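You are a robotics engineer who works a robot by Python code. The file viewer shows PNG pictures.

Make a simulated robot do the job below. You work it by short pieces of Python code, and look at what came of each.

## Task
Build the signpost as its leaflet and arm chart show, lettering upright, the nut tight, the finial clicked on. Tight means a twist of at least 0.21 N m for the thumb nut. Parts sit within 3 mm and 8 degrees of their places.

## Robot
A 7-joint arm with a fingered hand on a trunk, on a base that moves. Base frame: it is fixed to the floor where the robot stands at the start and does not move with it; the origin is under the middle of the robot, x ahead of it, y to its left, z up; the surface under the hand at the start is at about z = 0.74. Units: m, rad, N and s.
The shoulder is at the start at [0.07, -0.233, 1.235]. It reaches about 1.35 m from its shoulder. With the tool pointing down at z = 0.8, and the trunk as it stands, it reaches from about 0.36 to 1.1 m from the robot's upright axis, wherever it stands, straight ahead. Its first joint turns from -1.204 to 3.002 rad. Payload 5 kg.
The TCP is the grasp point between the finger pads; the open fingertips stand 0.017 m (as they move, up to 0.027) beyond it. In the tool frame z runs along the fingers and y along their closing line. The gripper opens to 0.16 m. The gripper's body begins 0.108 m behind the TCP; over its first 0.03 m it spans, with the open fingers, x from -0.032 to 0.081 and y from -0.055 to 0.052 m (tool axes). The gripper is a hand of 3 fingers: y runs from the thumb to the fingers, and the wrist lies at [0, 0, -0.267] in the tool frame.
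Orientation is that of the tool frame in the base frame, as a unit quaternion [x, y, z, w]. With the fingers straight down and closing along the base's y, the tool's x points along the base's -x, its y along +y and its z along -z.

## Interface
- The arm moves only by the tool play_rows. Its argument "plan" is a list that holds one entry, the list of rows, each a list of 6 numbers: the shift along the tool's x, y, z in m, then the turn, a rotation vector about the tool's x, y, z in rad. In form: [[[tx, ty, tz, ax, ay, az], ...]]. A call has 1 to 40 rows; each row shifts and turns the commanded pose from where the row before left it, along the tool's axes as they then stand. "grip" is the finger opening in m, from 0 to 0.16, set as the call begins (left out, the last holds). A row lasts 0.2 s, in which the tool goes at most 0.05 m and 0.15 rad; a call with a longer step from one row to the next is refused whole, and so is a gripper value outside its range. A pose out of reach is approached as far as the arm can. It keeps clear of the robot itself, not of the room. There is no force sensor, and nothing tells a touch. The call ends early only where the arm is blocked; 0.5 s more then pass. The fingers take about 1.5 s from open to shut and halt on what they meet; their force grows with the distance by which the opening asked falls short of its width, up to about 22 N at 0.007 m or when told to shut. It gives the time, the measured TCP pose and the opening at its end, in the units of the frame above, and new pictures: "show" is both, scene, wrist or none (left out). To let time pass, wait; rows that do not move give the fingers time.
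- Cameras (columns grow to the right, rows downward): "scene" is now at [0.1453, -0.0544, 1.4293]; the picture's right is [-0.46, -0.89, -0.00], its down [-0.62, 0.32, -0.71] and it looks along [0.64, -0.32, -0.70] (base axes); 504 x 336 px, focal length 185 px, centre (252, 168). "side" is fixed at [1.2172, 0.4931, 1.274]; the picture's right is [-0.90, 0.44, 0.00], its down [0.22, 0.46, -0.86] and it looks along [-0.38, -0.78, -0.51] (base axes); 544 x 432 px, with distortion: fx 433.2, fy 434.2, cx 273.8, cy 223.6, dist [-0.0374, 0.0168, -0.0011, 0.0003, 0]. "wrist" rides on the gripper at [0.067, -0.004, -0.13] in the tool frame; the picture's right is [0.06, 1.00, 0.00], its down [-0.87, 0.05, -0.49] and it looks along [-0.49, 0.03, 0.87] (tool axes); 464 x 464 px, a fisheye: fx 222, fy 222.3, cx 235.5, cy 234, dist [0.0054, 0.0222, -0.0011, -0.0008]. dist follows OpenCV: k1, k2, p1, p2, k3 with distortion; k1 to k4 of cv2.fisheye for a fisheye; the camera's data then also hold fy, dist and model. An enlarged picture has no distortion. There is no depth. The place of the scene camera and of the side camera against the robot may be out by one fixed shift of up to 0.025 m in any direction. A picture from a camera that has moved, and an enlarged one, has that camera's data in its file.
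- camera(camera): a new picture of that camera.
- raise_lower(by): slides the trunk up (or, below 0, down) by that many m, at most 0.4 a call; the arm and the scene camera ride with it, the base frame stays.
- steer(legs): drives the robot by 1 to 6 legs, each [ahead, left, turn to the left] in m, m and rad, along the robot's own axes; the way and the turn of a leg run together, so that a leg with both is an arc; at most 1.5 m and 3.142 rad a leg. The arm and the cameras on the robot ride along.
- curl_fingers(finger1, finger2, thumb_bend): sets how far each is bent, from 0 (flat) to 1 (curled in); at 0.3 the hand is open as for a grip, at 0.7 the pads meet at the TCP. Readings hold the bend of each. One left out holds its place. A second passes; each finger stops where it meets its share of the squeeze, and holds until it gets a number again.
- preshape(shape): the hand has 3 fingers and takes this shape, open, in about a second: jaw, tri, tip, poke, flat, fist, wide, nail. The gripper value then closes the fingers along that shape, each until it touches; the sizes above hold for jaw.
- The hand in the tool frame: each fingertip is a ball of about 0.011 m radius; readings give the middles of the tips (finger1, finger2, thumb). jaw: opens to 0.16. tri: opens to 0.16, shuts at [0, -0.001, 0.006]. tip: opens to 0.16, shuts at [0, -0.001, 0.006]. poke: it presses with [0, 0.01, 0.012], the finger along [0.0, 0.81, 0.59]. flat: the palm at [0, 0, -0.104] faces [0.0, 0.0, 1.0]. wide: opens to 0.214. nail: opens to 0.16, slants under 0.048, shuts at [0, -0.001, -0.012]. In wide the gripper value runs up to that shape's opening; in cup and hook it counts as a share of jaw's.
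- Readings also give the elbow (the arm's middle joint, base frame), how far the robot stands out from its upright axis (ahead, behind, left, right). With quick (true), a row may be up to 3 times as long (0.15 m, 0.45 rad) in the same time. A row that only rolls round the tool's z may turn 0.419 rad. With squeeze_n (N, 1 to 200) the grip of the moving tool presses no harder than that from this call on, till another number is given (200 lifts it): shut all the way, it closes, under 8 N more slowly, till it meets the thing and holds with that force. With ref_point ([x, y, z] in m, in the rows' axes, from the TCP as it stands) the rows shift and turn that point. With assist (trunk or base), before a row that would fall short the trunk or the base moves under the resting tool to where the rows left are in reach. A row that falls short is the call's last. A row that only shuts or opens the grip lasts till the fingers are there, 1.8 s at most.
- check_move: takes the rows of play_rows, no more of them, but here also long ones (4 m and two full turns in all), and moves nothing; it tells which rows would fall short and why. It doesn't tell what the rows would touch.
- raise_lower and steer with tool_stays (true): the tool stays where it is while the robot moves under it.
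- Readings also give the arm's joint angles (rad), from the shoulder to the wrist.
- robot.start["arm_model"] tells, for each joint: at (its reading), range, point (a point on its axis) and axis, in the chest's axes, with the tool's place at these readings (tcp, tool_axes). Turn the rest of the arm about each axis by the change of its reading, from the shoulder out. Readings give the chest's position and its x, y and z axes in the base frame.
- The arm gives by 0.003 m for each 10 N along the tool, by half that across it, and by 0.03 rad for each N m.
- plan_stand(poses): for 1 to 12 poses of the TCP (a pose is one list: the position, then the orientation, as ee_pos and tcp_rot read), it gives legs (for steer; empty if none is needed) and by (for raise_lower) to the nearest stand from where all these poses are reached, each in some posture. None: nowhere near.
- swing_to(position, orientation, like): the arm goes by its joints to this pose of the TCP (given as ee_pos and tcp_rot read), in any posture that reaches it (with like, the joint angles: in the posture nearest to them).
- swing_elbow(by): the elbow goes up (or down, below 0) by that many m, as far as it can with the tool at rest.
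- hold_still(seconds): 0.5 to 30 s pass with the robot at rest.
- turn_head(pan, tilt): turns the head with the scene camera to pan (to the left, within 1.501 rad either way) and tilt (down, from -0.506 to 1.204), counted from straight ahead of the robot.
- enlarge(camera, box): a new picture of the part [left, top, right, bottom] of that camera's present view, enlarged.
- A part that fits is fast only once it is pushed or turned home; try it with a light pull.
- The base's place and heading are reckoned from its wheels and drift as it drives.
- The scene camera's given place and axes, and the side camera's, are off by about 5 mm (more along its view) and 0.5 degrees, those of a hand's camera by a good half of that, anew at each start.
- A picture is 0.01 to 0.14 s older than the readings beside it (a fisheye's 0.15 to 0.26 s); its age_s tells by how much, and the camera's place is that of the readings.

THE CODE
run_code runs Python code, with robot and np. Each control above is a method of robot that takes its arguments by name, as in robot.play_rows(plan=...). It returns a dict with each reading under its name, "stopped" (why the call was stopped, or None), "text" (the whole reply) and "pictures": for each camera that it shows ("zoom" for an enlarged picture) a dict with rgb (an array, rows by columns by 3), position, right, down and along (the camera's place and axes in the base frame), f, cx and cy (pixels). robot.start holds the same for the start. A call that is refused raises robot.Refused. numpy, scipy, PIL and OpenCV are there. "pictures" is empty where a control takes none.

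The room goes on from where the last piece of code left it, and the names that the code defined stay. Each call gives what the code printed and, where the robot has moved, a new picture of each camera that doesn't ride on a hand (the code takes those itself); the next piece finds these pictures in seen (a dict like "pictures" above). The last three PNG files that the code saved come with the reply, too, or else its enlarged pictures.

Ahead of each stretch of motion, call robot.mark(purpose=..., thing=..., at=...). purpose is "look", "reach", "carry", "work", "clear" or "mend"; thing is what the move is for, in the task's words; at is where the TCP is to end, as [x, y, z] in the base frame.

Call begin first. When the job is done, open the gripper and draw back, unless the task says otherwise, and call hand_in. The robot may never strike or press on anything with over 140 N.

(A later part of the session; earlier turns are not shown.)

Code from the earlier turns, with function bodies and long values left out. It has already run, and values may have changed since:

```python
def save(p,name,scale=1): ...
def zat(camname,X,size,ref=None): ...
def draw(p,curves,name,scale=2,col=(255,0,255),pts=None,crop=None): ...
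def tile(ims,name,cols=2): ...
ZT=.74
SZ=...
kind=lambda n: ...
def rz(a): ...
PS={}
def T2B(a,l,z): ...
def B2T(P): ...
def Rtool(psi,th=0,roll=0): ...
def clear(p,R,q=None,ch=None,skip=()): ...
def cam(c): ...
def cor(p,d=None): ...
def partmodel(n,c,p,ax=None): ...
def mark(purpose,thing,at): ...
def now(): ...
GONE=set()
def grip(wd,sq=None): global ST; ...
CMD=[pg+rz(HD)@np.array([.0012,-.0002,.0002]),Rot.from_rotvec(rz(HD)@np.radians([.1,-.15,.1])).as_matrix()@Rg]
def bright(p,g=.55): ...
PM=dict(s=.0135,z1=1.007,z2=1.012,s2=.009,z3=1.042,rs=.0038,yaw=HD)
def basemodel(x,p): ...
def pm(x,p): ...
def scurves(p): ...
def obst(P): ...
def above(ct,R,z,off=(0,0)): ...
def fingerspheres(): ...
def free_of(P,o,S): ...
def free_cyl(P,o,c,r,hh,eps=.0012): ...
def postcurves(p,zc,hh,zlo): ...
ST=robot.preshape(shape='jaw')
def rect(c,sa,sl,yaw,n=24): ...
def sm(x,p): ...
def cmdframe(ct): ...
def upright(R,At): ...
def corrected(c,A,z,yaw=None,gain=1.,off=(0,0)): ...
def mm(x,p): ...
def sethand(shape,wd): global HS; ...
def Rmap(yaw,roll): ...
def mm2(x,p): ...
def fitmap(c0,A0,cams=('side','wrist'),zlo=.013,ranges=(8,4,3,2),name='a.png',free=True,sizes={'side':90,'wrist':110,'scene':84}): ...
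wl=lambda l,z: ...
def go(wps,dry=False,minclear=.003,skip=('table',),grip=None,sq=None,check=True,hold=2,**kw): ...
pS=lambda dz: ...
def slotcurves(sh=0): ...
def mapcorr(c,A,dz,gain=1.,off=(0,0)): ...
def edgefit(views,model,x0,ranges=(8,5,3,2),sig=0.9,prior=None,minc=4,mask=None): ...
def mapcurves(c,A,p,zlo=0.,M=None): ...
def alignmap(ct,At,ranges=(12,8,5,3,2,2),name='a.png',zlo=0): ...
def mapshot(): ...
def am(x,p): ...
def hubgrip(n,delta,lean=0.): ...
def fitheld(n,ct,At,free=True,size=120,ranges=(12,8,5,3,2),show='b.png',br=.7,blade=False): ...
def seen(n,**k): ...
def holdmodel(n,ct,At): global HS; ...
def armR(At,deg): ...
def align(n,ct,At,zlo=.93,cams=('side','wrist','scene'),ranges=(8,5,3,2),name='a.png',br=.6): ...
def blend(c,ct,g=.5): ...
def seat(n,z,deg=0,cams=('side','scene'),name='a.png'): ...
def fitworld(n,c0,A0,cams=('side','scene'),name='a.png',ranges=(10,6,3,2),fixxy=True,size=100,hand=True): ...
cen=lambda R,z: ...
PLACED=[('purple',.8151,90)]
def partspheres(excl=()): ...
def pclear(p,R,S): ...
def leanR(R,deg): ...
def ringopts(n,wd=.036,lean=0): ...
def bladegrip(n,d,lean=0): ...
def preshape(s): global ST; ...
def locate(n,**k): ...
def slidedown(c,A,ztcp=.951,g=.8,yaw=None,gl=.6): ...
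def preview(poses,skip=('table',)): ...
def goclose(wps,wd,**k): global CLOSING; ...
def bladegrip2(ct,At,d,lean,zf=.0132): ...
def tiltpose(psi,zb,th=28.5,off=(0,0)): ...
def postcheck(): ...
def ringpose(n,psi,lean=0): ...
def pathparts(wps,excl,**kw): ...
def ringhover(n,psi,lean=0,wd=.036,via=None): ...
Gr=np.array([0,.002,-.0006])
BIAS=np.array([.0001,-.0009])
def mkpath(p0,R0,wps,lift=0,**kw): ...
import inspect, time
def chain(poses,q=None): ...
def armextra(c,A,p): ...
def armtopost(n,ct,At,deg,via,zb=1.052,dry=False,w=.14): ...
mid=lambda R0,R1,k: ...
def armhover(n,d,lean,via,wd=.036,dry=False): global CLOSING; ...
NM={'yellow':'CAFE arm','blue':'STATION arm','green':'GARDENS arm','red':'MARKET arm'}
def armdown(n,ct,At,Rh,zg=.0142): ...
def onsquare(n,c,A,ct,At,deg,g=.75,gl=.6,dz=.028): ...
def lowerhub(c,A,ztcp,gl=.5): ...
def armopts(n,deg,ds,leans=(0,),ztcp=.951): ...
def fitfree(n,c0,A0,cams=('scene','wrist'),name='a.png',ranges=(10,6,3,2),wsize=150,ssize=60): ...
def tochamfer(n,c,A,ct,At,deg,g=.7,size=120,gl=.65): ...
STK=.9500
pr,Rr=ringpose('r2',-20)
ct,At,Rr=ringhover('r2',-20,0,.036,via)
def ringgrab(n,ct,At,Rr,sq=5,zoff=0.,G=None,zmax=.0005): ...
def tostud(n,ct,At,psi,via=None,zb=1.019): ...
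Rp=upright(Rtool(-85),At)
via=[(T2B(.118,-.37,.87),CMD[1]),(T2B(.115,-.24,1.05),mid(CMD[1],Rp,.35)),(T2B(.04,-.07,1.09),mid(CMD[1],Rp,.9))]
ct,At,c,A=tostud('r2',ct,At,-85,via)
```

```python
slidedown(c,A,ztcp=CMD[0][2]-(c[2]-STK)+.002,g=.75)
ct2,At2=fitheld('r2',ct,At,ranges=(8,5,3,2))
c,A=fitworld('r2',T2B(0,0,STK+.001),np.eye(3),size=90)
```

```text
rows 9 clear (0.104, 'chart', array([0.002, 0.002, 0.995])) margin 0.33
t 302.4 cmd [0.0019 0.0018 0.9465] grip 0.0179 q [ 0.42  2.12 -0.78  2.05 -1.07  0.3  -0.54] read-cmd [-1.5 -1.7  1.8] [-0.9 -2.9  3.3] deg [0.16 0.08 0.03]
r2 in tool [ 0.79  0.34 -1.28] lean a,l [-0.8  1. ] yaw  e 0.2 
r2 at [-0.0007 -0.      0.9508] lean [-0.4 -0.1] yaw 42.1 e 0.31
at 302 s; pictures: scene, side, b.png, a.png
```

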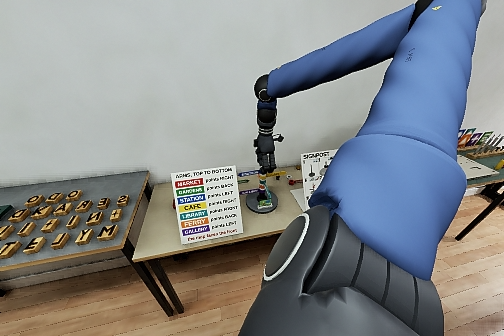

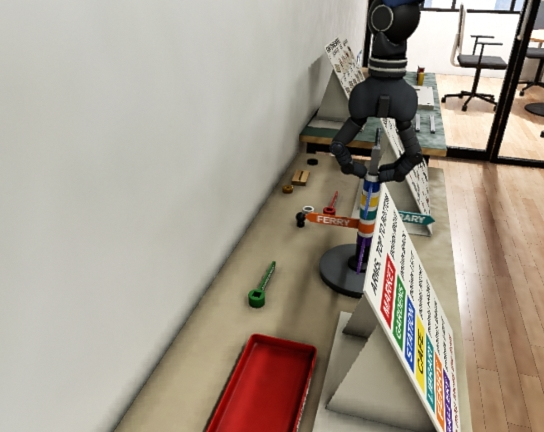

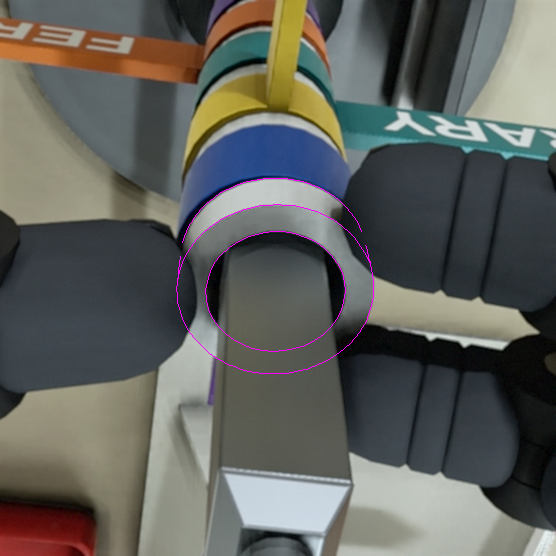

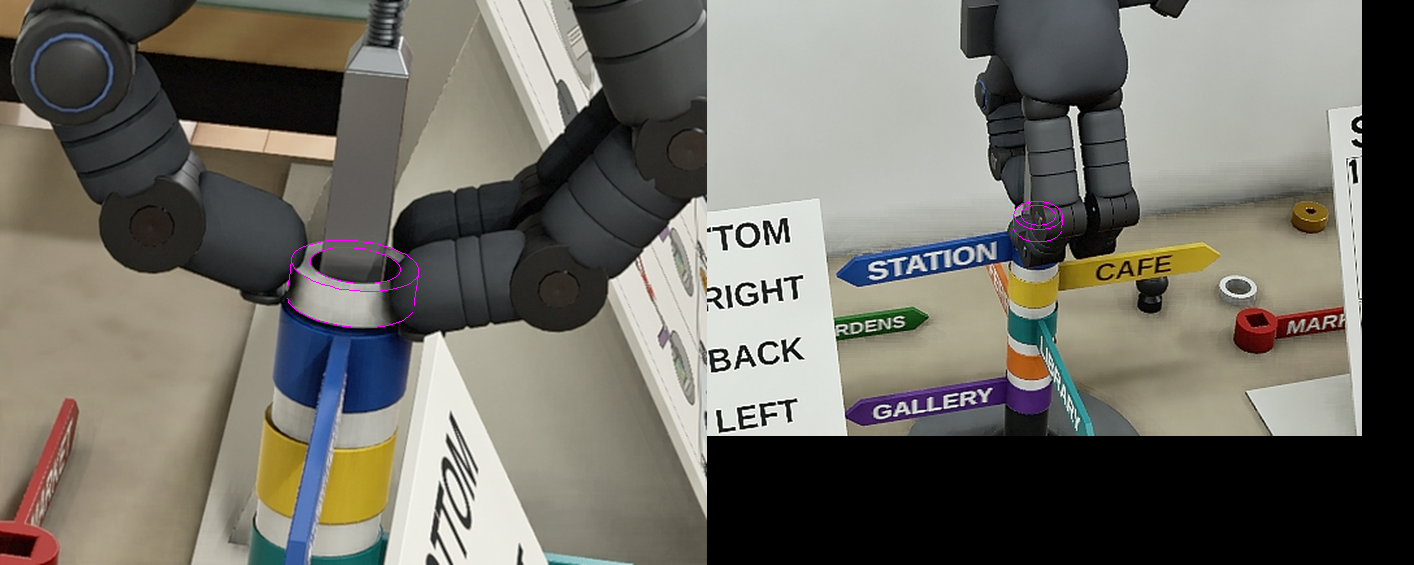

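```python
mark('clear','spacer ring',CMD[0]); preshape('jaw'); time.sleep(.4)
c,A=fitworld('r2',T2B(0,0,STK),np.eye(3),size=90)
assert abs(c[2]-STK)<.0015
STK=.9586
n='green'
via=lambda Rh,ph:[(T2B(.003,.004,1.035),CMD[1]),(T2B(.09,.07,1.07),mid(CMD[1],Rh,.6)),(T2B(.165,.14,.96),Rh)]
ct,At,Rh=armhover(n,88,0,via)
```

```text
r2 at [-0.0008  0.0003  0.9497] lean [0.1 2.7] yaw 42.1 e 0.27
parts -0.0044 end (0.027, 'wall') 0.09041333668490047
rows 15 clear (0.008, 'post', array([0.002, 0.002, 0.955])) margin 0.23
t 306.9 cmd [0.1762 0.1508 0.8013] grip 0.0358 q [-0.65  1.99  0.06  1.58 -0.94  0.32 -0.4 ] read-cmd [-3.1 -2.2  4.3] [-1.5 -2.8  2.7] deg [0.28 0.28 0.31]
green in tool [-1.2  -1.19 63.92] lean a,l [0. 0.] yaw -89.4 e 0.42 
[0.1775 0.152  0.7374] [0.1734 0.1509 0.7397]
at 307 s; pictures: scene, side, a.png, b.png
```

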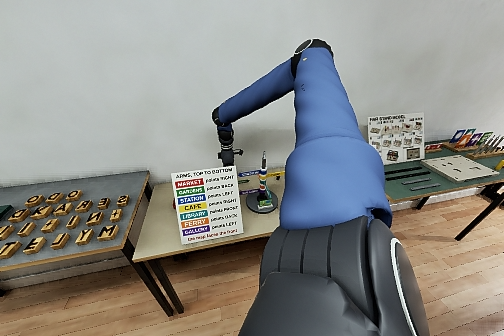

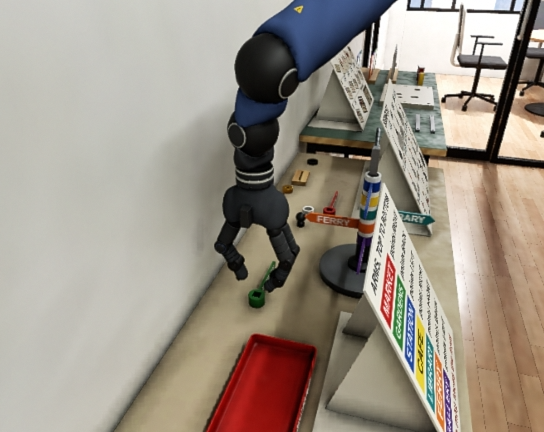

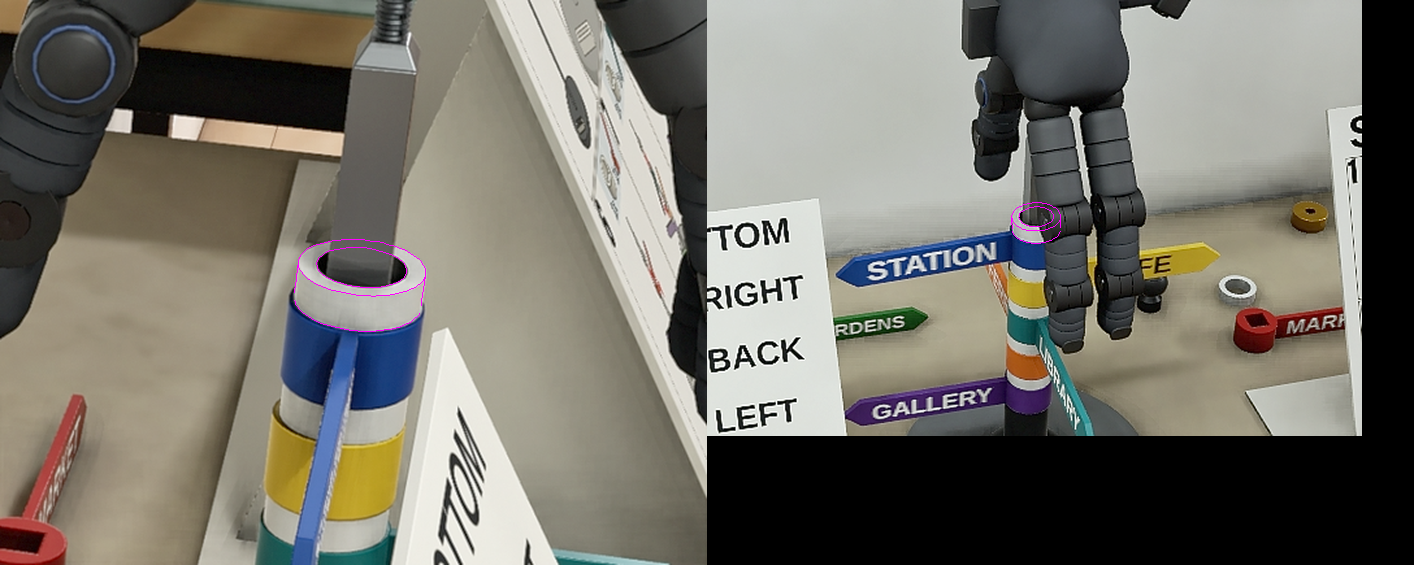

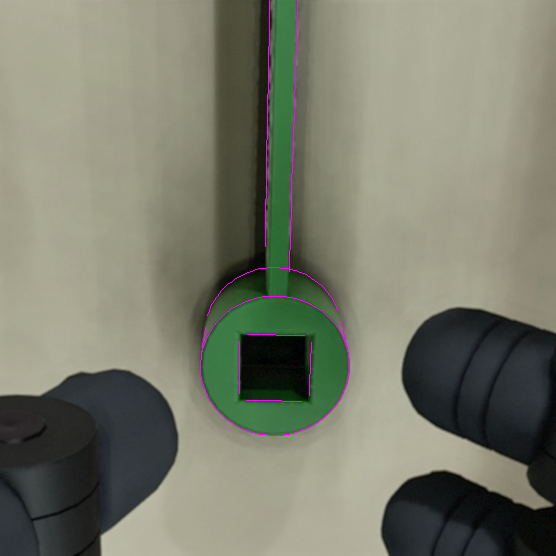

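```python
ct,At=armdown(n,ct,At,Rh,zg=.0138)
assert abs(ct[0])<.002 and abs(ct[1]-.0028)<.003
if ct[2]>.0222: go([(CMD[0]-[0,0,.002],Rh)],v=.004,ease=0,rnd=0,hold=0,minclear=.002)
grip(0,sq=12); GONE.add(n); sethand('jaw',.027)
ct,At=fitheld(n,ct,At,ranges=(12,8,5,3,2))
postcheck()
R0_=CMD[1].copy()
via=lambda Rp:[(T2B(.172,.15,.87),R0_),(T2B(.125,.115,1.03),rz(.45)@R0_),(T2B(.05,.045,1.115),rz(1.25)@R0_)]
Rp=armtopost(n,ct,At,0,via,dry=True)
print([(clear(p,R,skip=('table',)),round(pclear(p,R,partspheres((n,))),3)) for p,R in mkpath(*CMD,via(Rp)+[(above(ct,Rp,1.08),Rp),(above(ct,Rp,1.052),Rp)],rnd=.025,ease=4,lift=2,w=.14)])
```

```text
rows 6 clear (0.024, 'wall', array([0.18 , 0.152, 0.776])) margin 0.37
t 308.5 cmd [0.1797 0.1517 0.7585] grip 0.0358 q [-0.76  1.99  0.1   1.55 -0.86  0.31 -0.39] read-cmd [-3.5 -4.1  2.4] [-4.1 -4.4  1.9] deg [0.18 0.29 0.25]
green in tool [-1.28  1.5  20.43] lean a,l [0.  0.1] yaw -89.5 e 0.36 
[[0.0148, 0.0278, 0.006], [-0.0151, 0.0276, 0.0062], [-0.0001, -0.0295, 0.0044]] want [0.     0.0028 0.021 ]
t 309.6 grip 0.02 bend [0.66, 0.64, 0.65] tips [[15.3, 18.6, 5.7], [-15.0, 21.8, 7.2], [-0.4, -23.4, 4.9]] tcp [0.1761 0.1478 0.7611] None
green in tool [-1.01  2.49 20.33] lean a,l [0.6 1.1] yaw -90.1 e 0.29 
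post moved mm [0.05 0.27 0.05] 0.24
parts 
rows 21 clear (0.003, 'post', array([0.001, 0.003, 1.072])) margin 0.23
[((0.026, 'wall'), 0.085), ((0.026, 'wall'), 0.086), ((0.027, 'wall'), 0.087), ((0.029, 'wall'), 0.075), ((0.032, 'wall'), 0.055), ((0.038, 'wall'), 0.052), ((0.05, 'wall'), 0.07), ((0.063, 'wall'), 0.088), ((0.077, 'wall'), 0.097), ((0.093, 'wall'), 0.108), ((0.085, 'post'), 0.11), ((0.075, 'post'), 0.116), ((0.066, 'post'), 0.123), ((0.063, 'post'), 0.132), ((0.059, 'post'), 0.139), ((0.054, 'post'), 0.141), ((0.043, 'post'), 0.132), ((0.035, 'post'), 0.126), ((0.021, 'post'), 0.113), ((0.007, 'post'), 0.099), ((0.003, 'post'), 0.095)]
at 310 s; pictures: scene, side, b.png
```

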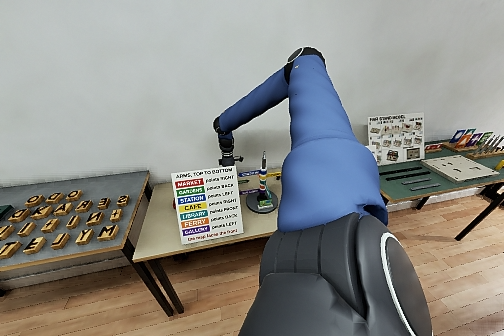

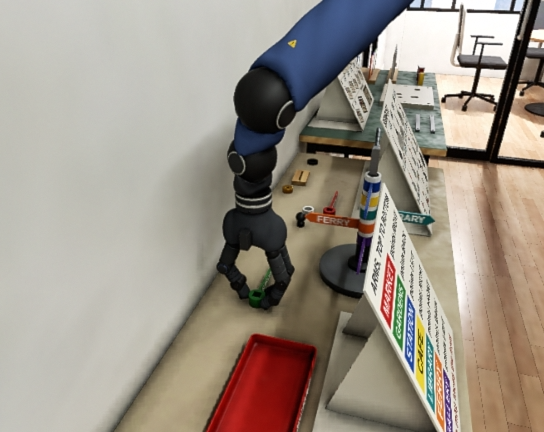

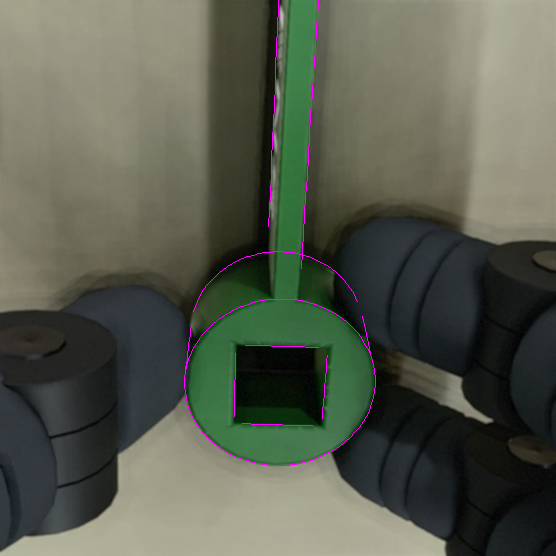

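```python
mark('carry',NM[n],T2B(0,0,.977))
Rp=armtopost(n,ct,At,0,via)
ct,At=fitheld(n,ct,At); c,A=align(n,ct,At,zlo=.965)
```

```text
parts 
rows 21 clear (0.003, 'post', array([0.001, 0.003, 1.072])) margin 0.23
t 314.4 cmd [0.0014 0.0033 1.0723] grip 0.0199 q [ 0.3   2.34 -0.65  2.01 -1.02  0.57 -2.02] read-cmd [-3.2 -2.7  3.8] [-1.5 -2.8  4.2] deg [ 0.33  0.45 -0.03]
green in tool [-2.03  2.45 20.07] lean a,l [ 2.2 -0.2] yaw -0.7 e 0.38 
part offset a,l mm [-4.6  -1.24] z 1.0559 lean deg [ 2.1 -0.1] yaw -1.1 e 0.34 shifts [ 0.2 -0.4  0.3] [0.1 0.3 0.4] by cmd [-1.1  1.  -3.6]
at 314 s; pictures: scene, side, b.png, a.png
```

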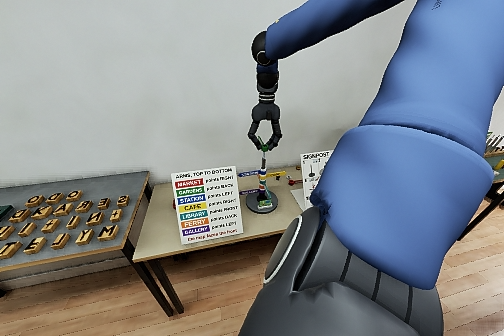

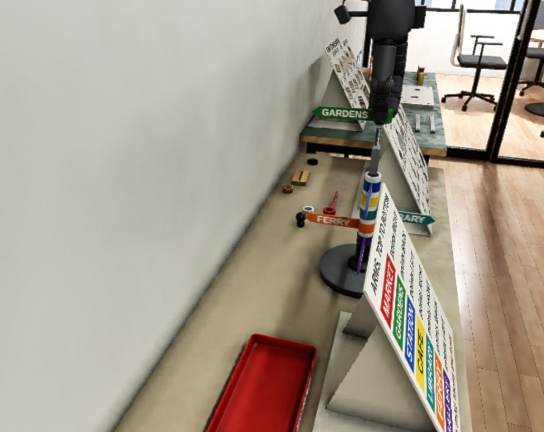

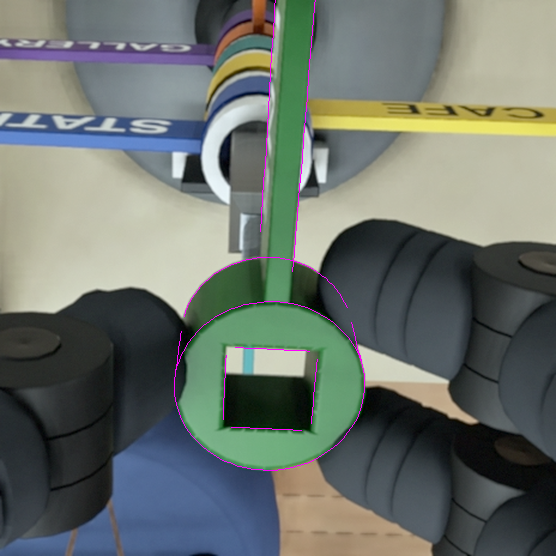

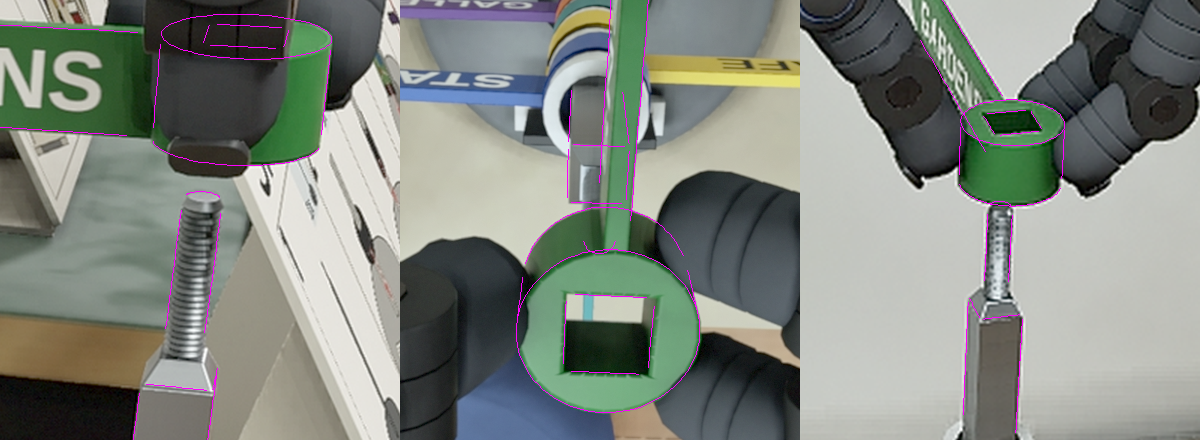

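```python
_align0=align
def align(n,ct,At,zlo=None,**k): return _align0(n,ct,At,zlo=min(STK+.006,1.002) if zlo is None else zlo,**k)
ct,At,c,A=tochamfer(n,c,A,ct,At,0,g=.6)
```

```text
rows 7 clear (0.091, 'chart', array([0.005, 0.004, 1.036])) margin 0.24
t 316.3 cmd [0.0045 0.0043 1.0355] grip 0.0199 q [ 0.3   2.3  -0.68  2.04 -0.99  0.48 -2.01] read-cmd [-3.9 -4.1  4.5] [-1.8 -3.9  4. ] deg [0.04 0.42 0.11]
green in tool [-2.18  2.51 20.36] lean a,l [0.5 0.2] yaw 0.4 e 0.39 
part offset a,l mm [-1.05 -1.01] z 1.0195 lean deg [0.8 0. ] yaw -0.1 e 0.35 shifts [-0.6 -1.2  0.4] [0.2 0.2 0.4] by cmd [ 2.3  1.9 -4.3]
at 316 s; pictures: scene, side, a.png
```

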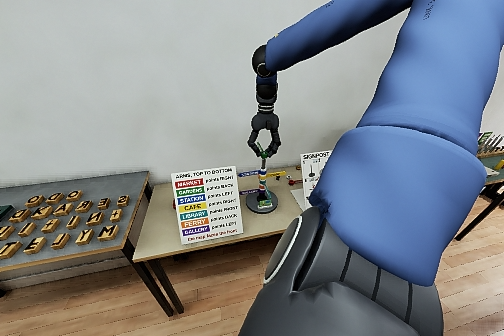

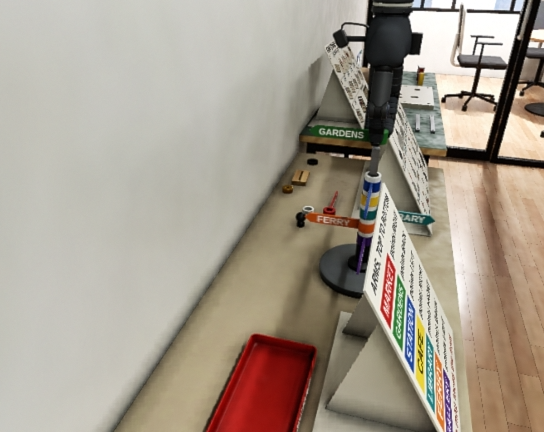

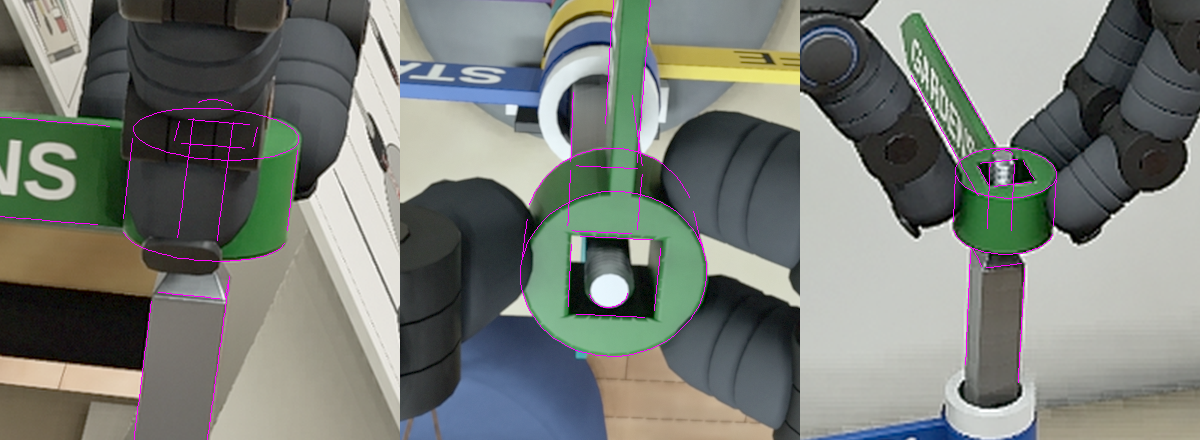

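```python
ct0=ct.copy()
ct,At,c,A=onsquare(n,c,A,ct,At,0,g=.65,gl=.5)
assert np.linalg.norm(ct-ct0)<.002 and abs(c[2]-.988)<.003
lowerhub(c,A,CMD[0][2]-(c[2]-STK)-.0002)
ct,At=fitheld(n,ct,At,show=None)
c,A=fitworld(n,T2B(0,0,STK),rz(PM['yaw']),name='c.png')
```

```text
rows 7 clear (0.074, 'chart', array([0.005, 0.005, 1.004])) margin 0.28
t 317.9 cmd [0.0051 0.0049 1.0041] grip 0.02 q [ 0.3   2.26 -0.71  2.05 -0.97  0.43 -2.  ] read-cmd [-3.4 -2.6  3.5] [-1.6 -2.7  3.7] deg [0.31 0.43 0.01]
green in tool [-1.88  3.03 20.34] lean a,l [-1.5  0.2] yaw 0.5 e 0.54 
part offset a,l mm [-0.56  0.14] z 0.9882 lean deg [-1.   0.1] yaw 0.5 e 0.42 shifts [ 0.4 -0.6 -1. ] [0.3 0.2 0.2] by cmd [ 3.3  2.  -4.5]
rows 5 clear (0.061, 'chart', array([0.005, 0.005, 0.974])) margin 0.32
t 319.4 cmd [0.0051 0.0049 0.9743] grip 0.02 q [ 0.28  2.22 -0.73  2.05 -0.95  0.39 -2.  ] read-cmd [-2.4 -2.1  3.6] [-2.2 -2.6  3.4] deg [0.22 0.44 0.15]
green in tool [-0.33  3.7  23.44] lean a,l [-7.5  0.3] yaw 1.2 e 0.51 
green at [-0.0005  0.0004  0.9584] lean [0.6 1. ] yaw -0.4 e 0.3
at 319 s; pictures: scene, side, a.png, c.png
```

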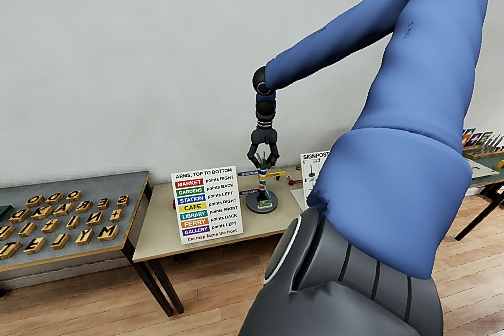

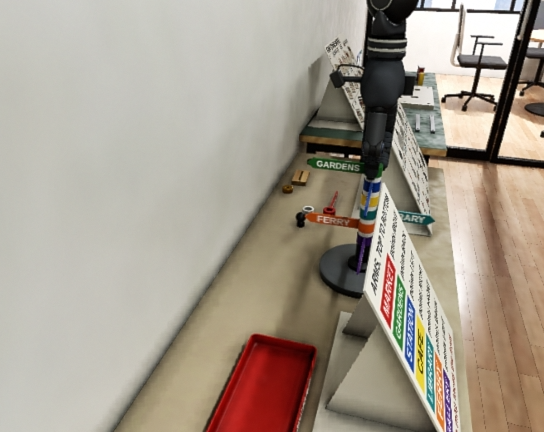

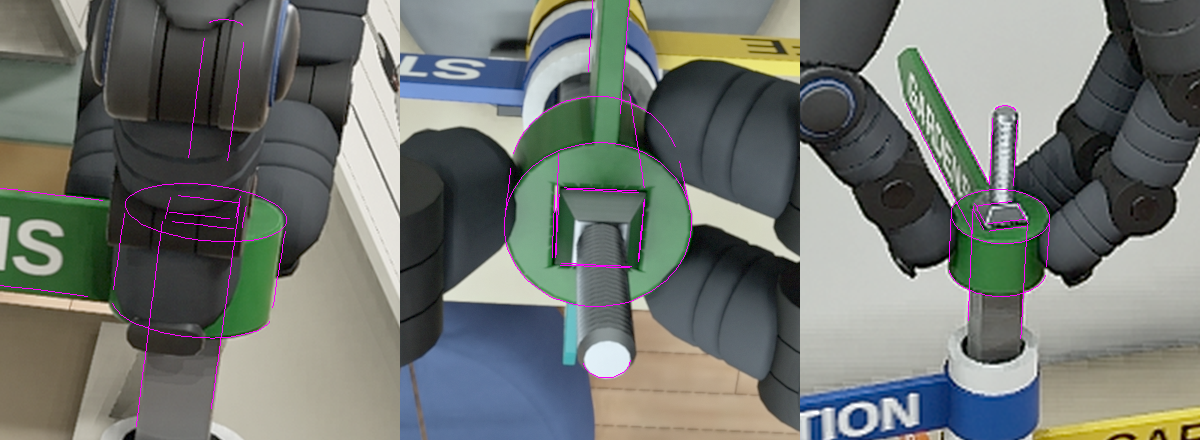

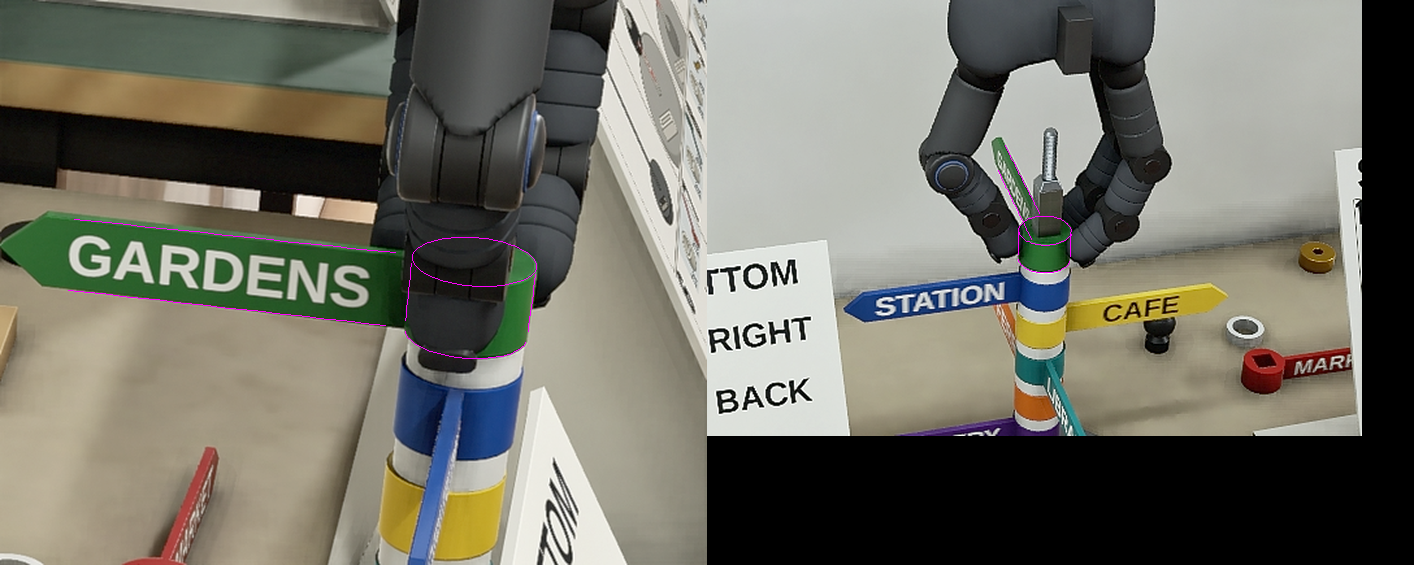

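```python
mark('clear',NM[n],CMD[0]); preshape('nail')
PLACED.append(('green',STK,0)); STK=.9782
c,A=fitworld('green',T2B(0,0,.9584),rz(PM['yaw']),name='c.png')
for psi in (25,28,32):
    pr,Rr=ringpose('r3',psi)
    via=[(T2B(.005,.003,1.045),CMD[1]),(T2B(.09,-.09,1.075),mid(CMD[1],Rr,.6)),(T2B(.155,-.2,.96),Rr)]
    wps=via+[(pr+[0,0,.12],Rr),(pr,Rr)]
    CLOSING=(.159,.036); go(wps,dry=True,v=.04,ease=3.5); CLOSING=None
    sethand('nail',.036); print(psi,chain(mkpath(*CMD,wps))[0].round(2),pclear(pr,Rr,partspheres(('r3',))),pathparts(wps,('r3',)))
```

```text
green at [-0.0006  0.0002  0.9586] lean [3.1 1.1] yaw -0.4 e 0.33
rows 19 clear (0.022, 'chart', array([0.005, 0.005, 0.982])) margin 0.17
25 [ 0.07  1.87 -0.99  1.4  -0.69  0.43 -2.84] 0.00991309130305467 0.0095
rows 19 clear (0.022, 'chart', array([0.005, 0.005, 0.982])) margin 0.12
28 [ 0.06  1.88 -0.99  1.41 -0.69  0.43 -2.89] 0.012593902601655098 0.011
rows 19 clear (0.022, 'chart', array([0.005, 0.005, 0.982])) margin 0.06
32 [ 0.05  1.88 -0.99  1.41 -0.68  0.44 -2.95] 0.015876836284638436 0.011
at 320 s; pictures: scene, side, c.png
```

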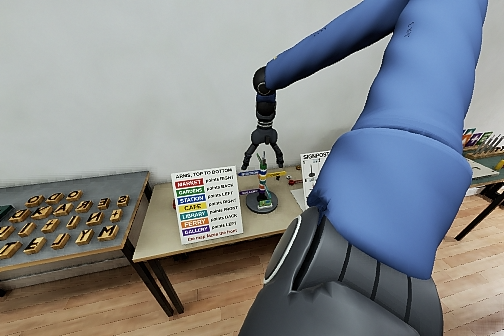

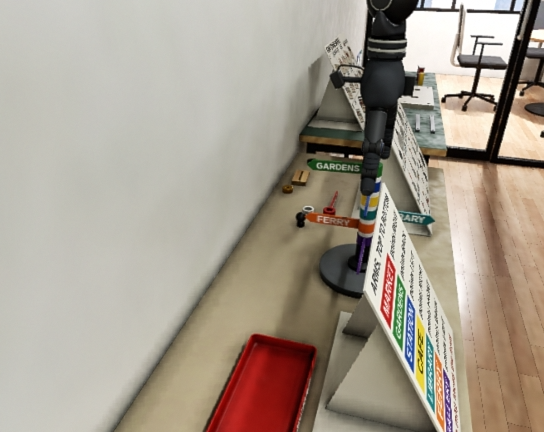

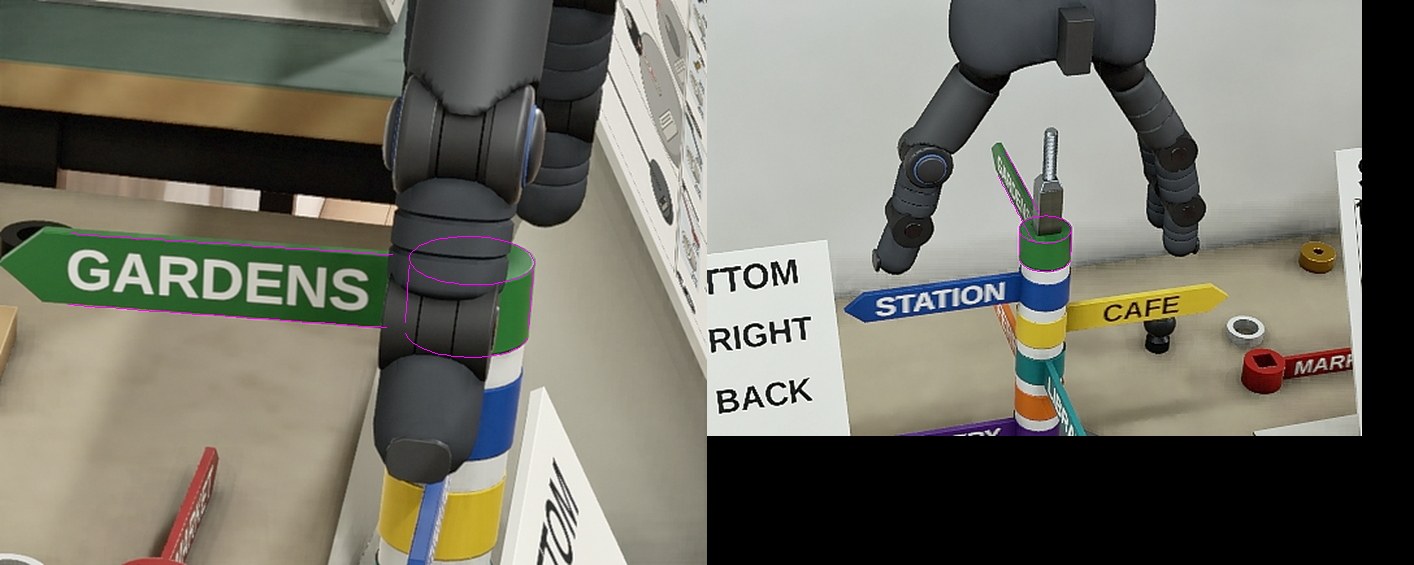

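```python
pr,Rr=ringpose('r3',28)
via=[(T2B(.005,.003,1.045),CMD[1]),(T2B(.09,-.09,1.075),mid(CMD[1],Rr,.6)),(T2B(.155,-.2,.96),Rr)]
mark('reach','spacer ring',pr)
ct,At,Rr=ringhover('r3',28,0,.036,via)
w=cor(cam('wrist')); save(w,'a.png',1.6)
```

```text
parts 0.011
rows 18 clear (0.025, 'post', array([ 0.032, -0.026,  1.054])) margin 0.12
t 324.5 cmd [ 0.1579 -0.2167  0.7753] grip 0.0362 q [-0.03  1.99 -0.99  1.48 -0.57  0.5  -2.8 ] read-cmd [-4.8 -2.7  4.7] [-4.1 -3.7  4.7] deg [-0.02  0.52  0.09]
r3 in tool [ 5.99  3.19 38.8 ] lean a,l [0. 0.] yaw  e 0.3 
[ 0.1647 -0.2167  0.7365] [ 0.1588 -0.2184  0.7397]
at 325 s; pictures: scene, side, b.png, a.png
```

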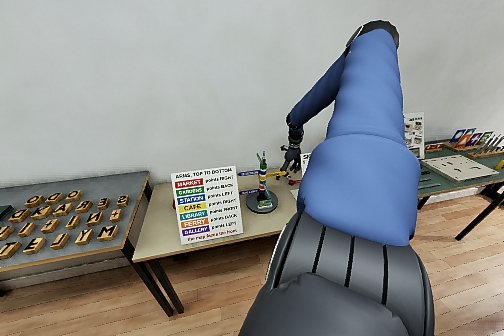

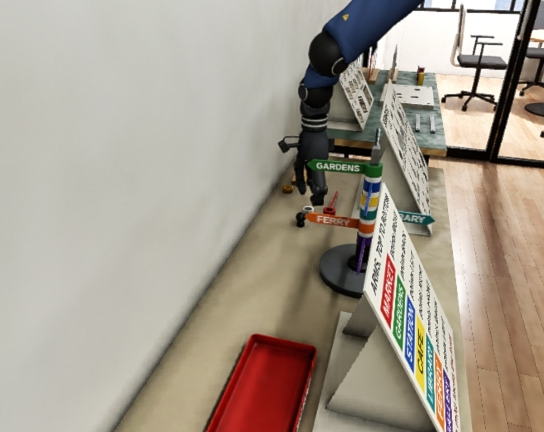

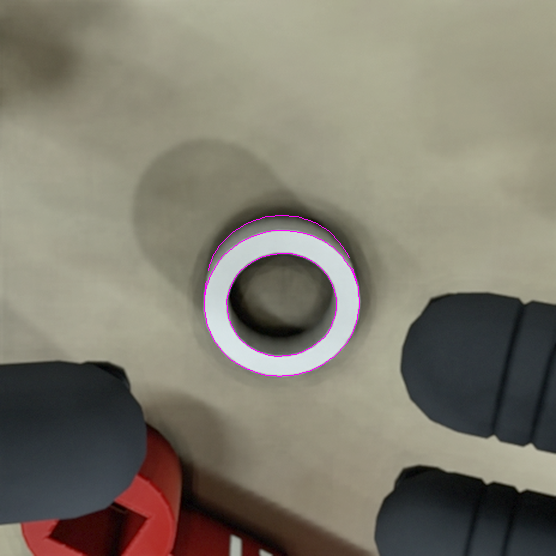

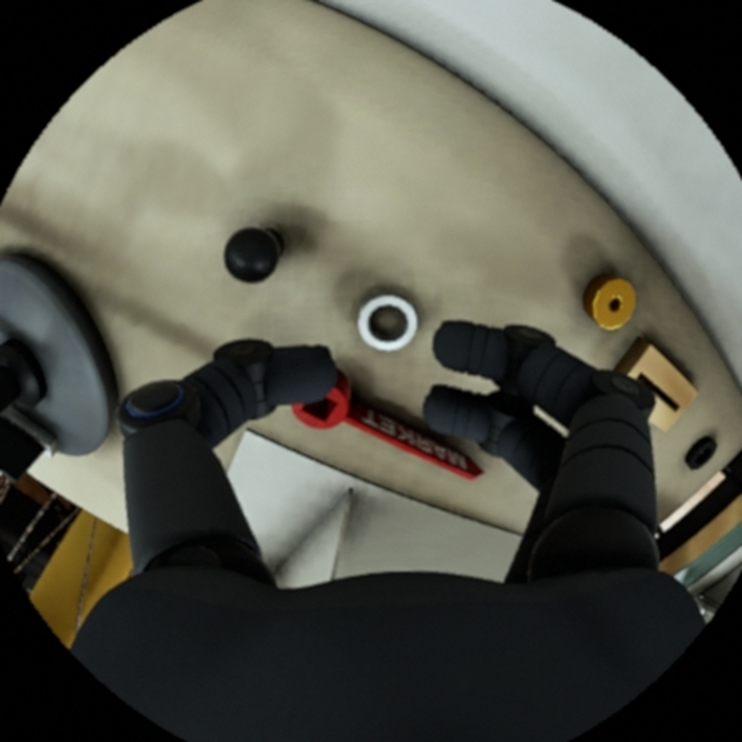

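```python
w=cor(cam('wrist'))
pn=bright(cor(zat('wrist',PS['nut']+[0,0,.006],78,w)),.8); pf=bright(cor(zat('wrist',PS['finial']+[0,0,.018],78,w)),.6)
sf=bright(cor(zat('scene',PS['finial']+[0,0,.018],84,cor(cam('scene')))),.7)
KEEP=dict(w=w,pn=pn,pf=pf,sf=sf)
cur=[np.linspace(T2B(.2788-.006*l0,l0,ZT),T2B(.2788-.006*l1,l1,ZT),20) for l0,l1 in [(-.45,-.2)]]
tile([draw(pn,partmodel('nut',PS['nut'],pn)+cur,None,1.3),draw(pf,partmodel('finial',PS['finial'],pf),None,1.3),draw(sf,[],None,1.3)],'a.png',3)
pw=bright(cor(zat('wrist',T2B(.27,-.3,ZT),160,w)),.8); draw(pw,cur+partmodel('nut',PS['nut'],pw),'b.png',1.5)
```

```text
at 325 s; pictures: a.png, b.png
```

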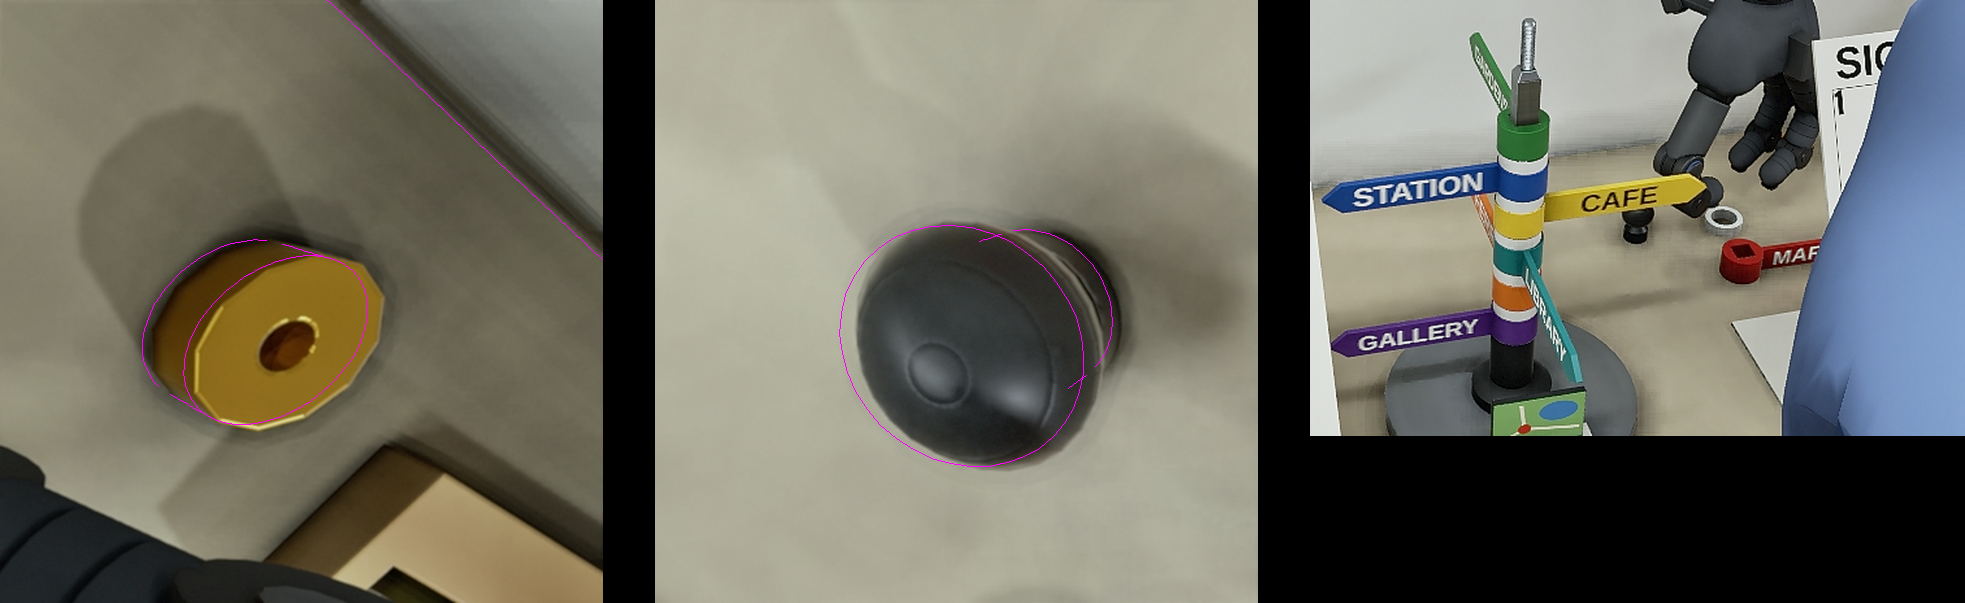

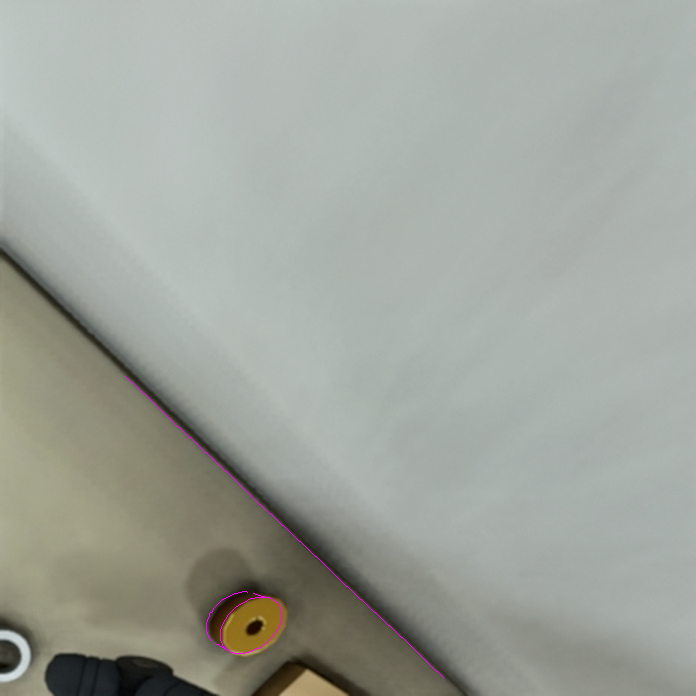

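```python
ct,At=ringgrab('r3',ct,At,Rr,zoff=-.0008)
```

```text
rows 6 clear (0.042, 'wall', array([ 0.163, -0.215,  0.753])) margin 0.18
t 326.0 cmd [ 0.1637 -0.2149  0.7362] grip 0.0362 q [-0.06  1.92 -0.96  1.43 -0.59  0.46 -2.82] read-cmd [-4.6 -1.3  2.7] [-2.2 -2.9  4.9] deg [-0.02  0.5  -0.06]
r3 in tool [-1.1   2.17 -0.7 ] lean a,l [-0.  0.] yaw  e 0.29 
[[0.0146, 0.0281, -0.0118], [-0.0158, 0.0283, -0.01], [-0.0001, -0.0307, -0.0129]]
t 327.1 grip 0.0181 bend [0.72, 0.71, 0.55] tips [[14.7, 16.6, -10.9], [-15.2, 18.8, -11.0], [0.7, -23.8, -12.9]] tcp [ 0.1589 -0.216   0.7389] None
r3 in tool [-1.09  0.97 -1.09] lean a,l [ 0.3 -0.1] yaw  e 0.23
at 327 s; pictures: scene, side, b.png
```

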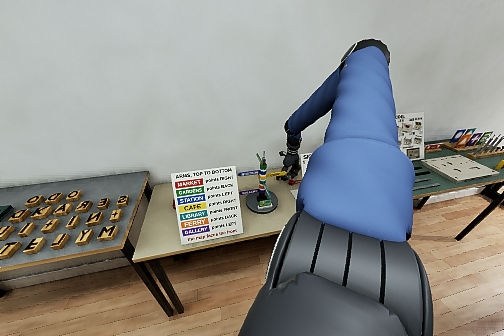

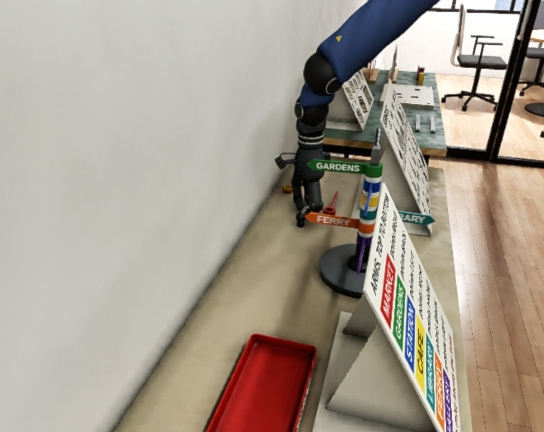

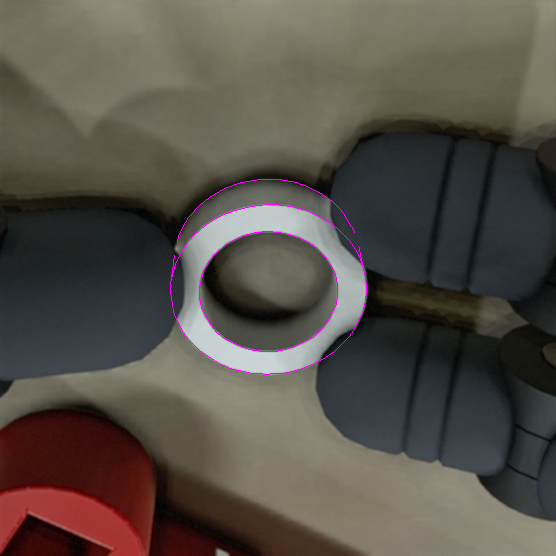

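```python
Rp=upright(Rtool(-48),At)
via=[(T2B(.16,-.21,.87),CMD[1]),(T2B(.12,-.15,1.04),mid(CMD[1],Rp,.45)),(T2B(.04,-.05,1.09),mid(CMD[1],Rp,.9))]
print(min(clear(p,R,skip=('table',)) for p,R in mkpath(*CMD,via,rnd=.025,ease=4,lift=2,w=.14)))
mark('carry','spacer ring',T2B(0,0,.976))
ct,At,c,A=tostud('r3',ct,At,-48,via)
```

```text
(0.042, 'wall')
parts 0.0093
rows 20 clear (0.005, 'post', array([0.002, 0.001, 1.022])) margin 0.18
t 331.9 cmd [0.0018 0.0012 1.0179] grip 0.0172 q [ 0.34  2.24 -0.7   2.04 -1.04  0.45 -1.19] read-cmd [-3.4 -1.3  3.5] [-2.5 -3.1  2.3] deg [0.14 0.51 0.26]
r3 in tool [-0.9   0.26 -0.83] lean a,l [0.  1.4] yaw  e 0.25 
part offset a,l mm [-2.72  0.47] z 1.0226 lean deg [0.2 1.8] yaw -33.7 e 0.27 shifts [ 0.4 -0.  -0.5] [0.2 0.3 0.2] by cmd [ 1.   1.7 -3.8]
at 332 s; pictures: scene, side, a.png
```

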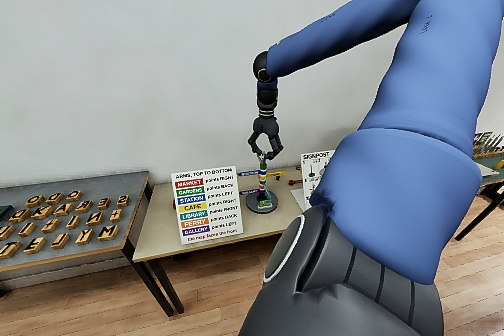

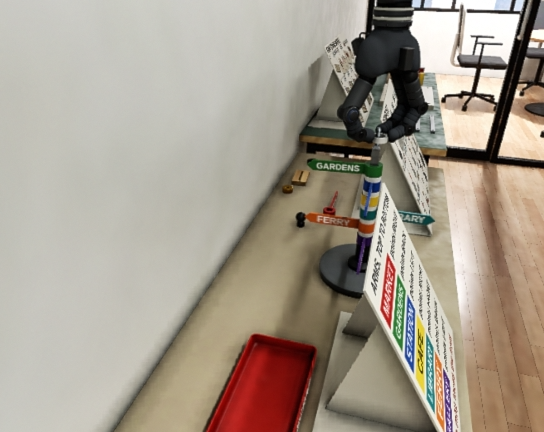

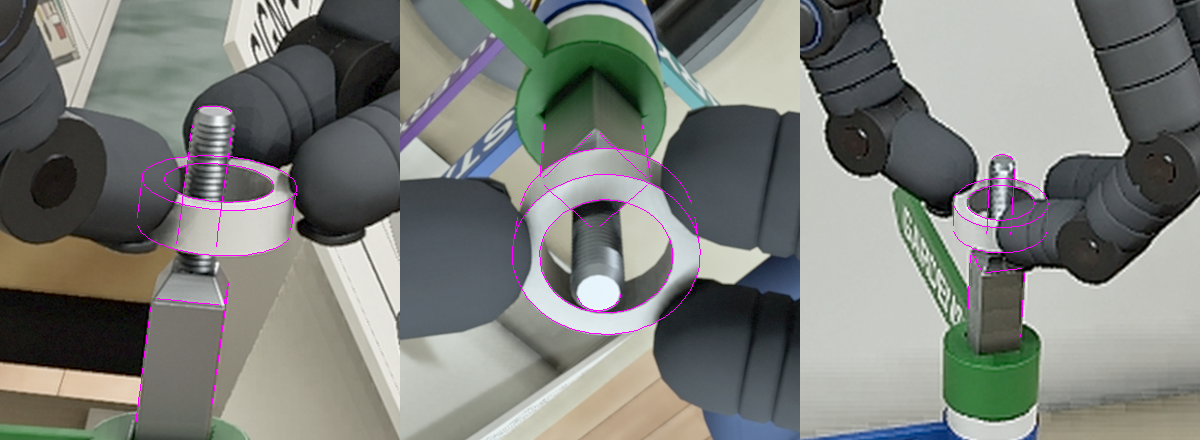

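```python
pA,RA=corrected(c,A,1.0165,None,gain=.6,off=B2T(c)[:2]*.15)
go([(pA,RA)],v=.004,w=.02,ease=0,rnd=0,skip=('table','post'),hold=0)
ct,At=fitheld('r3',ct,At,show=None,ranges=(8,5,3,2)); c,A=align('r3',ct,At)
if np.linalg.norm(B2T(c)[:2])<.0013:
    pA,RA=corrected(c,A,1.012,None,gain=.3,off=B2T(c)[:2]*.5); pB=pA.copy(); pB[2]=CMD[0][2]-(c[2]-STK)+.001
    go([(pA,RA),(pB,RA)],v=.010,w=.02,ease=2.5,rnd=0,skip=('table','post'),hold=0)
    ct2,At2=fitheld('r3',ct,At,ranges=(8,5,3,2))
    c,A=fitworld('r3',T2B(0,0,STK+.001),np.eye(3),size=90,name='c.png')
```

```text
rows 2 clear (0.105, 'chart', array([0.003, 0.001, 1.015])) margin 0.33
t 332.6 cmd [0.0042 0.0009 1.0118] grip 0.0172 q [ 0.36  2.24 -0.72  2.04 -1.02  0.44 -1.2 ] read-cmd [-3.  -1.   3.3] [-1.2 -3.3  4.4] deg [0.37 0.42 0.5 ]
r3 in tool [-0.8   0.29 -0.95] lean a,l [-0.1  0.4] yaw  e 0.26 
part offset a,l mm [-1.32  0.4 ] z 1.0173 lean deg [0.1 0.9] yaw -33.5 e 0.4 shifts [ 1.8 -0.2 -1.1] [0.3 0.1 0.3] by cmd [ 3.4  1.3 -4.5]
at 333 s; pictures: scene, side, a.png
```

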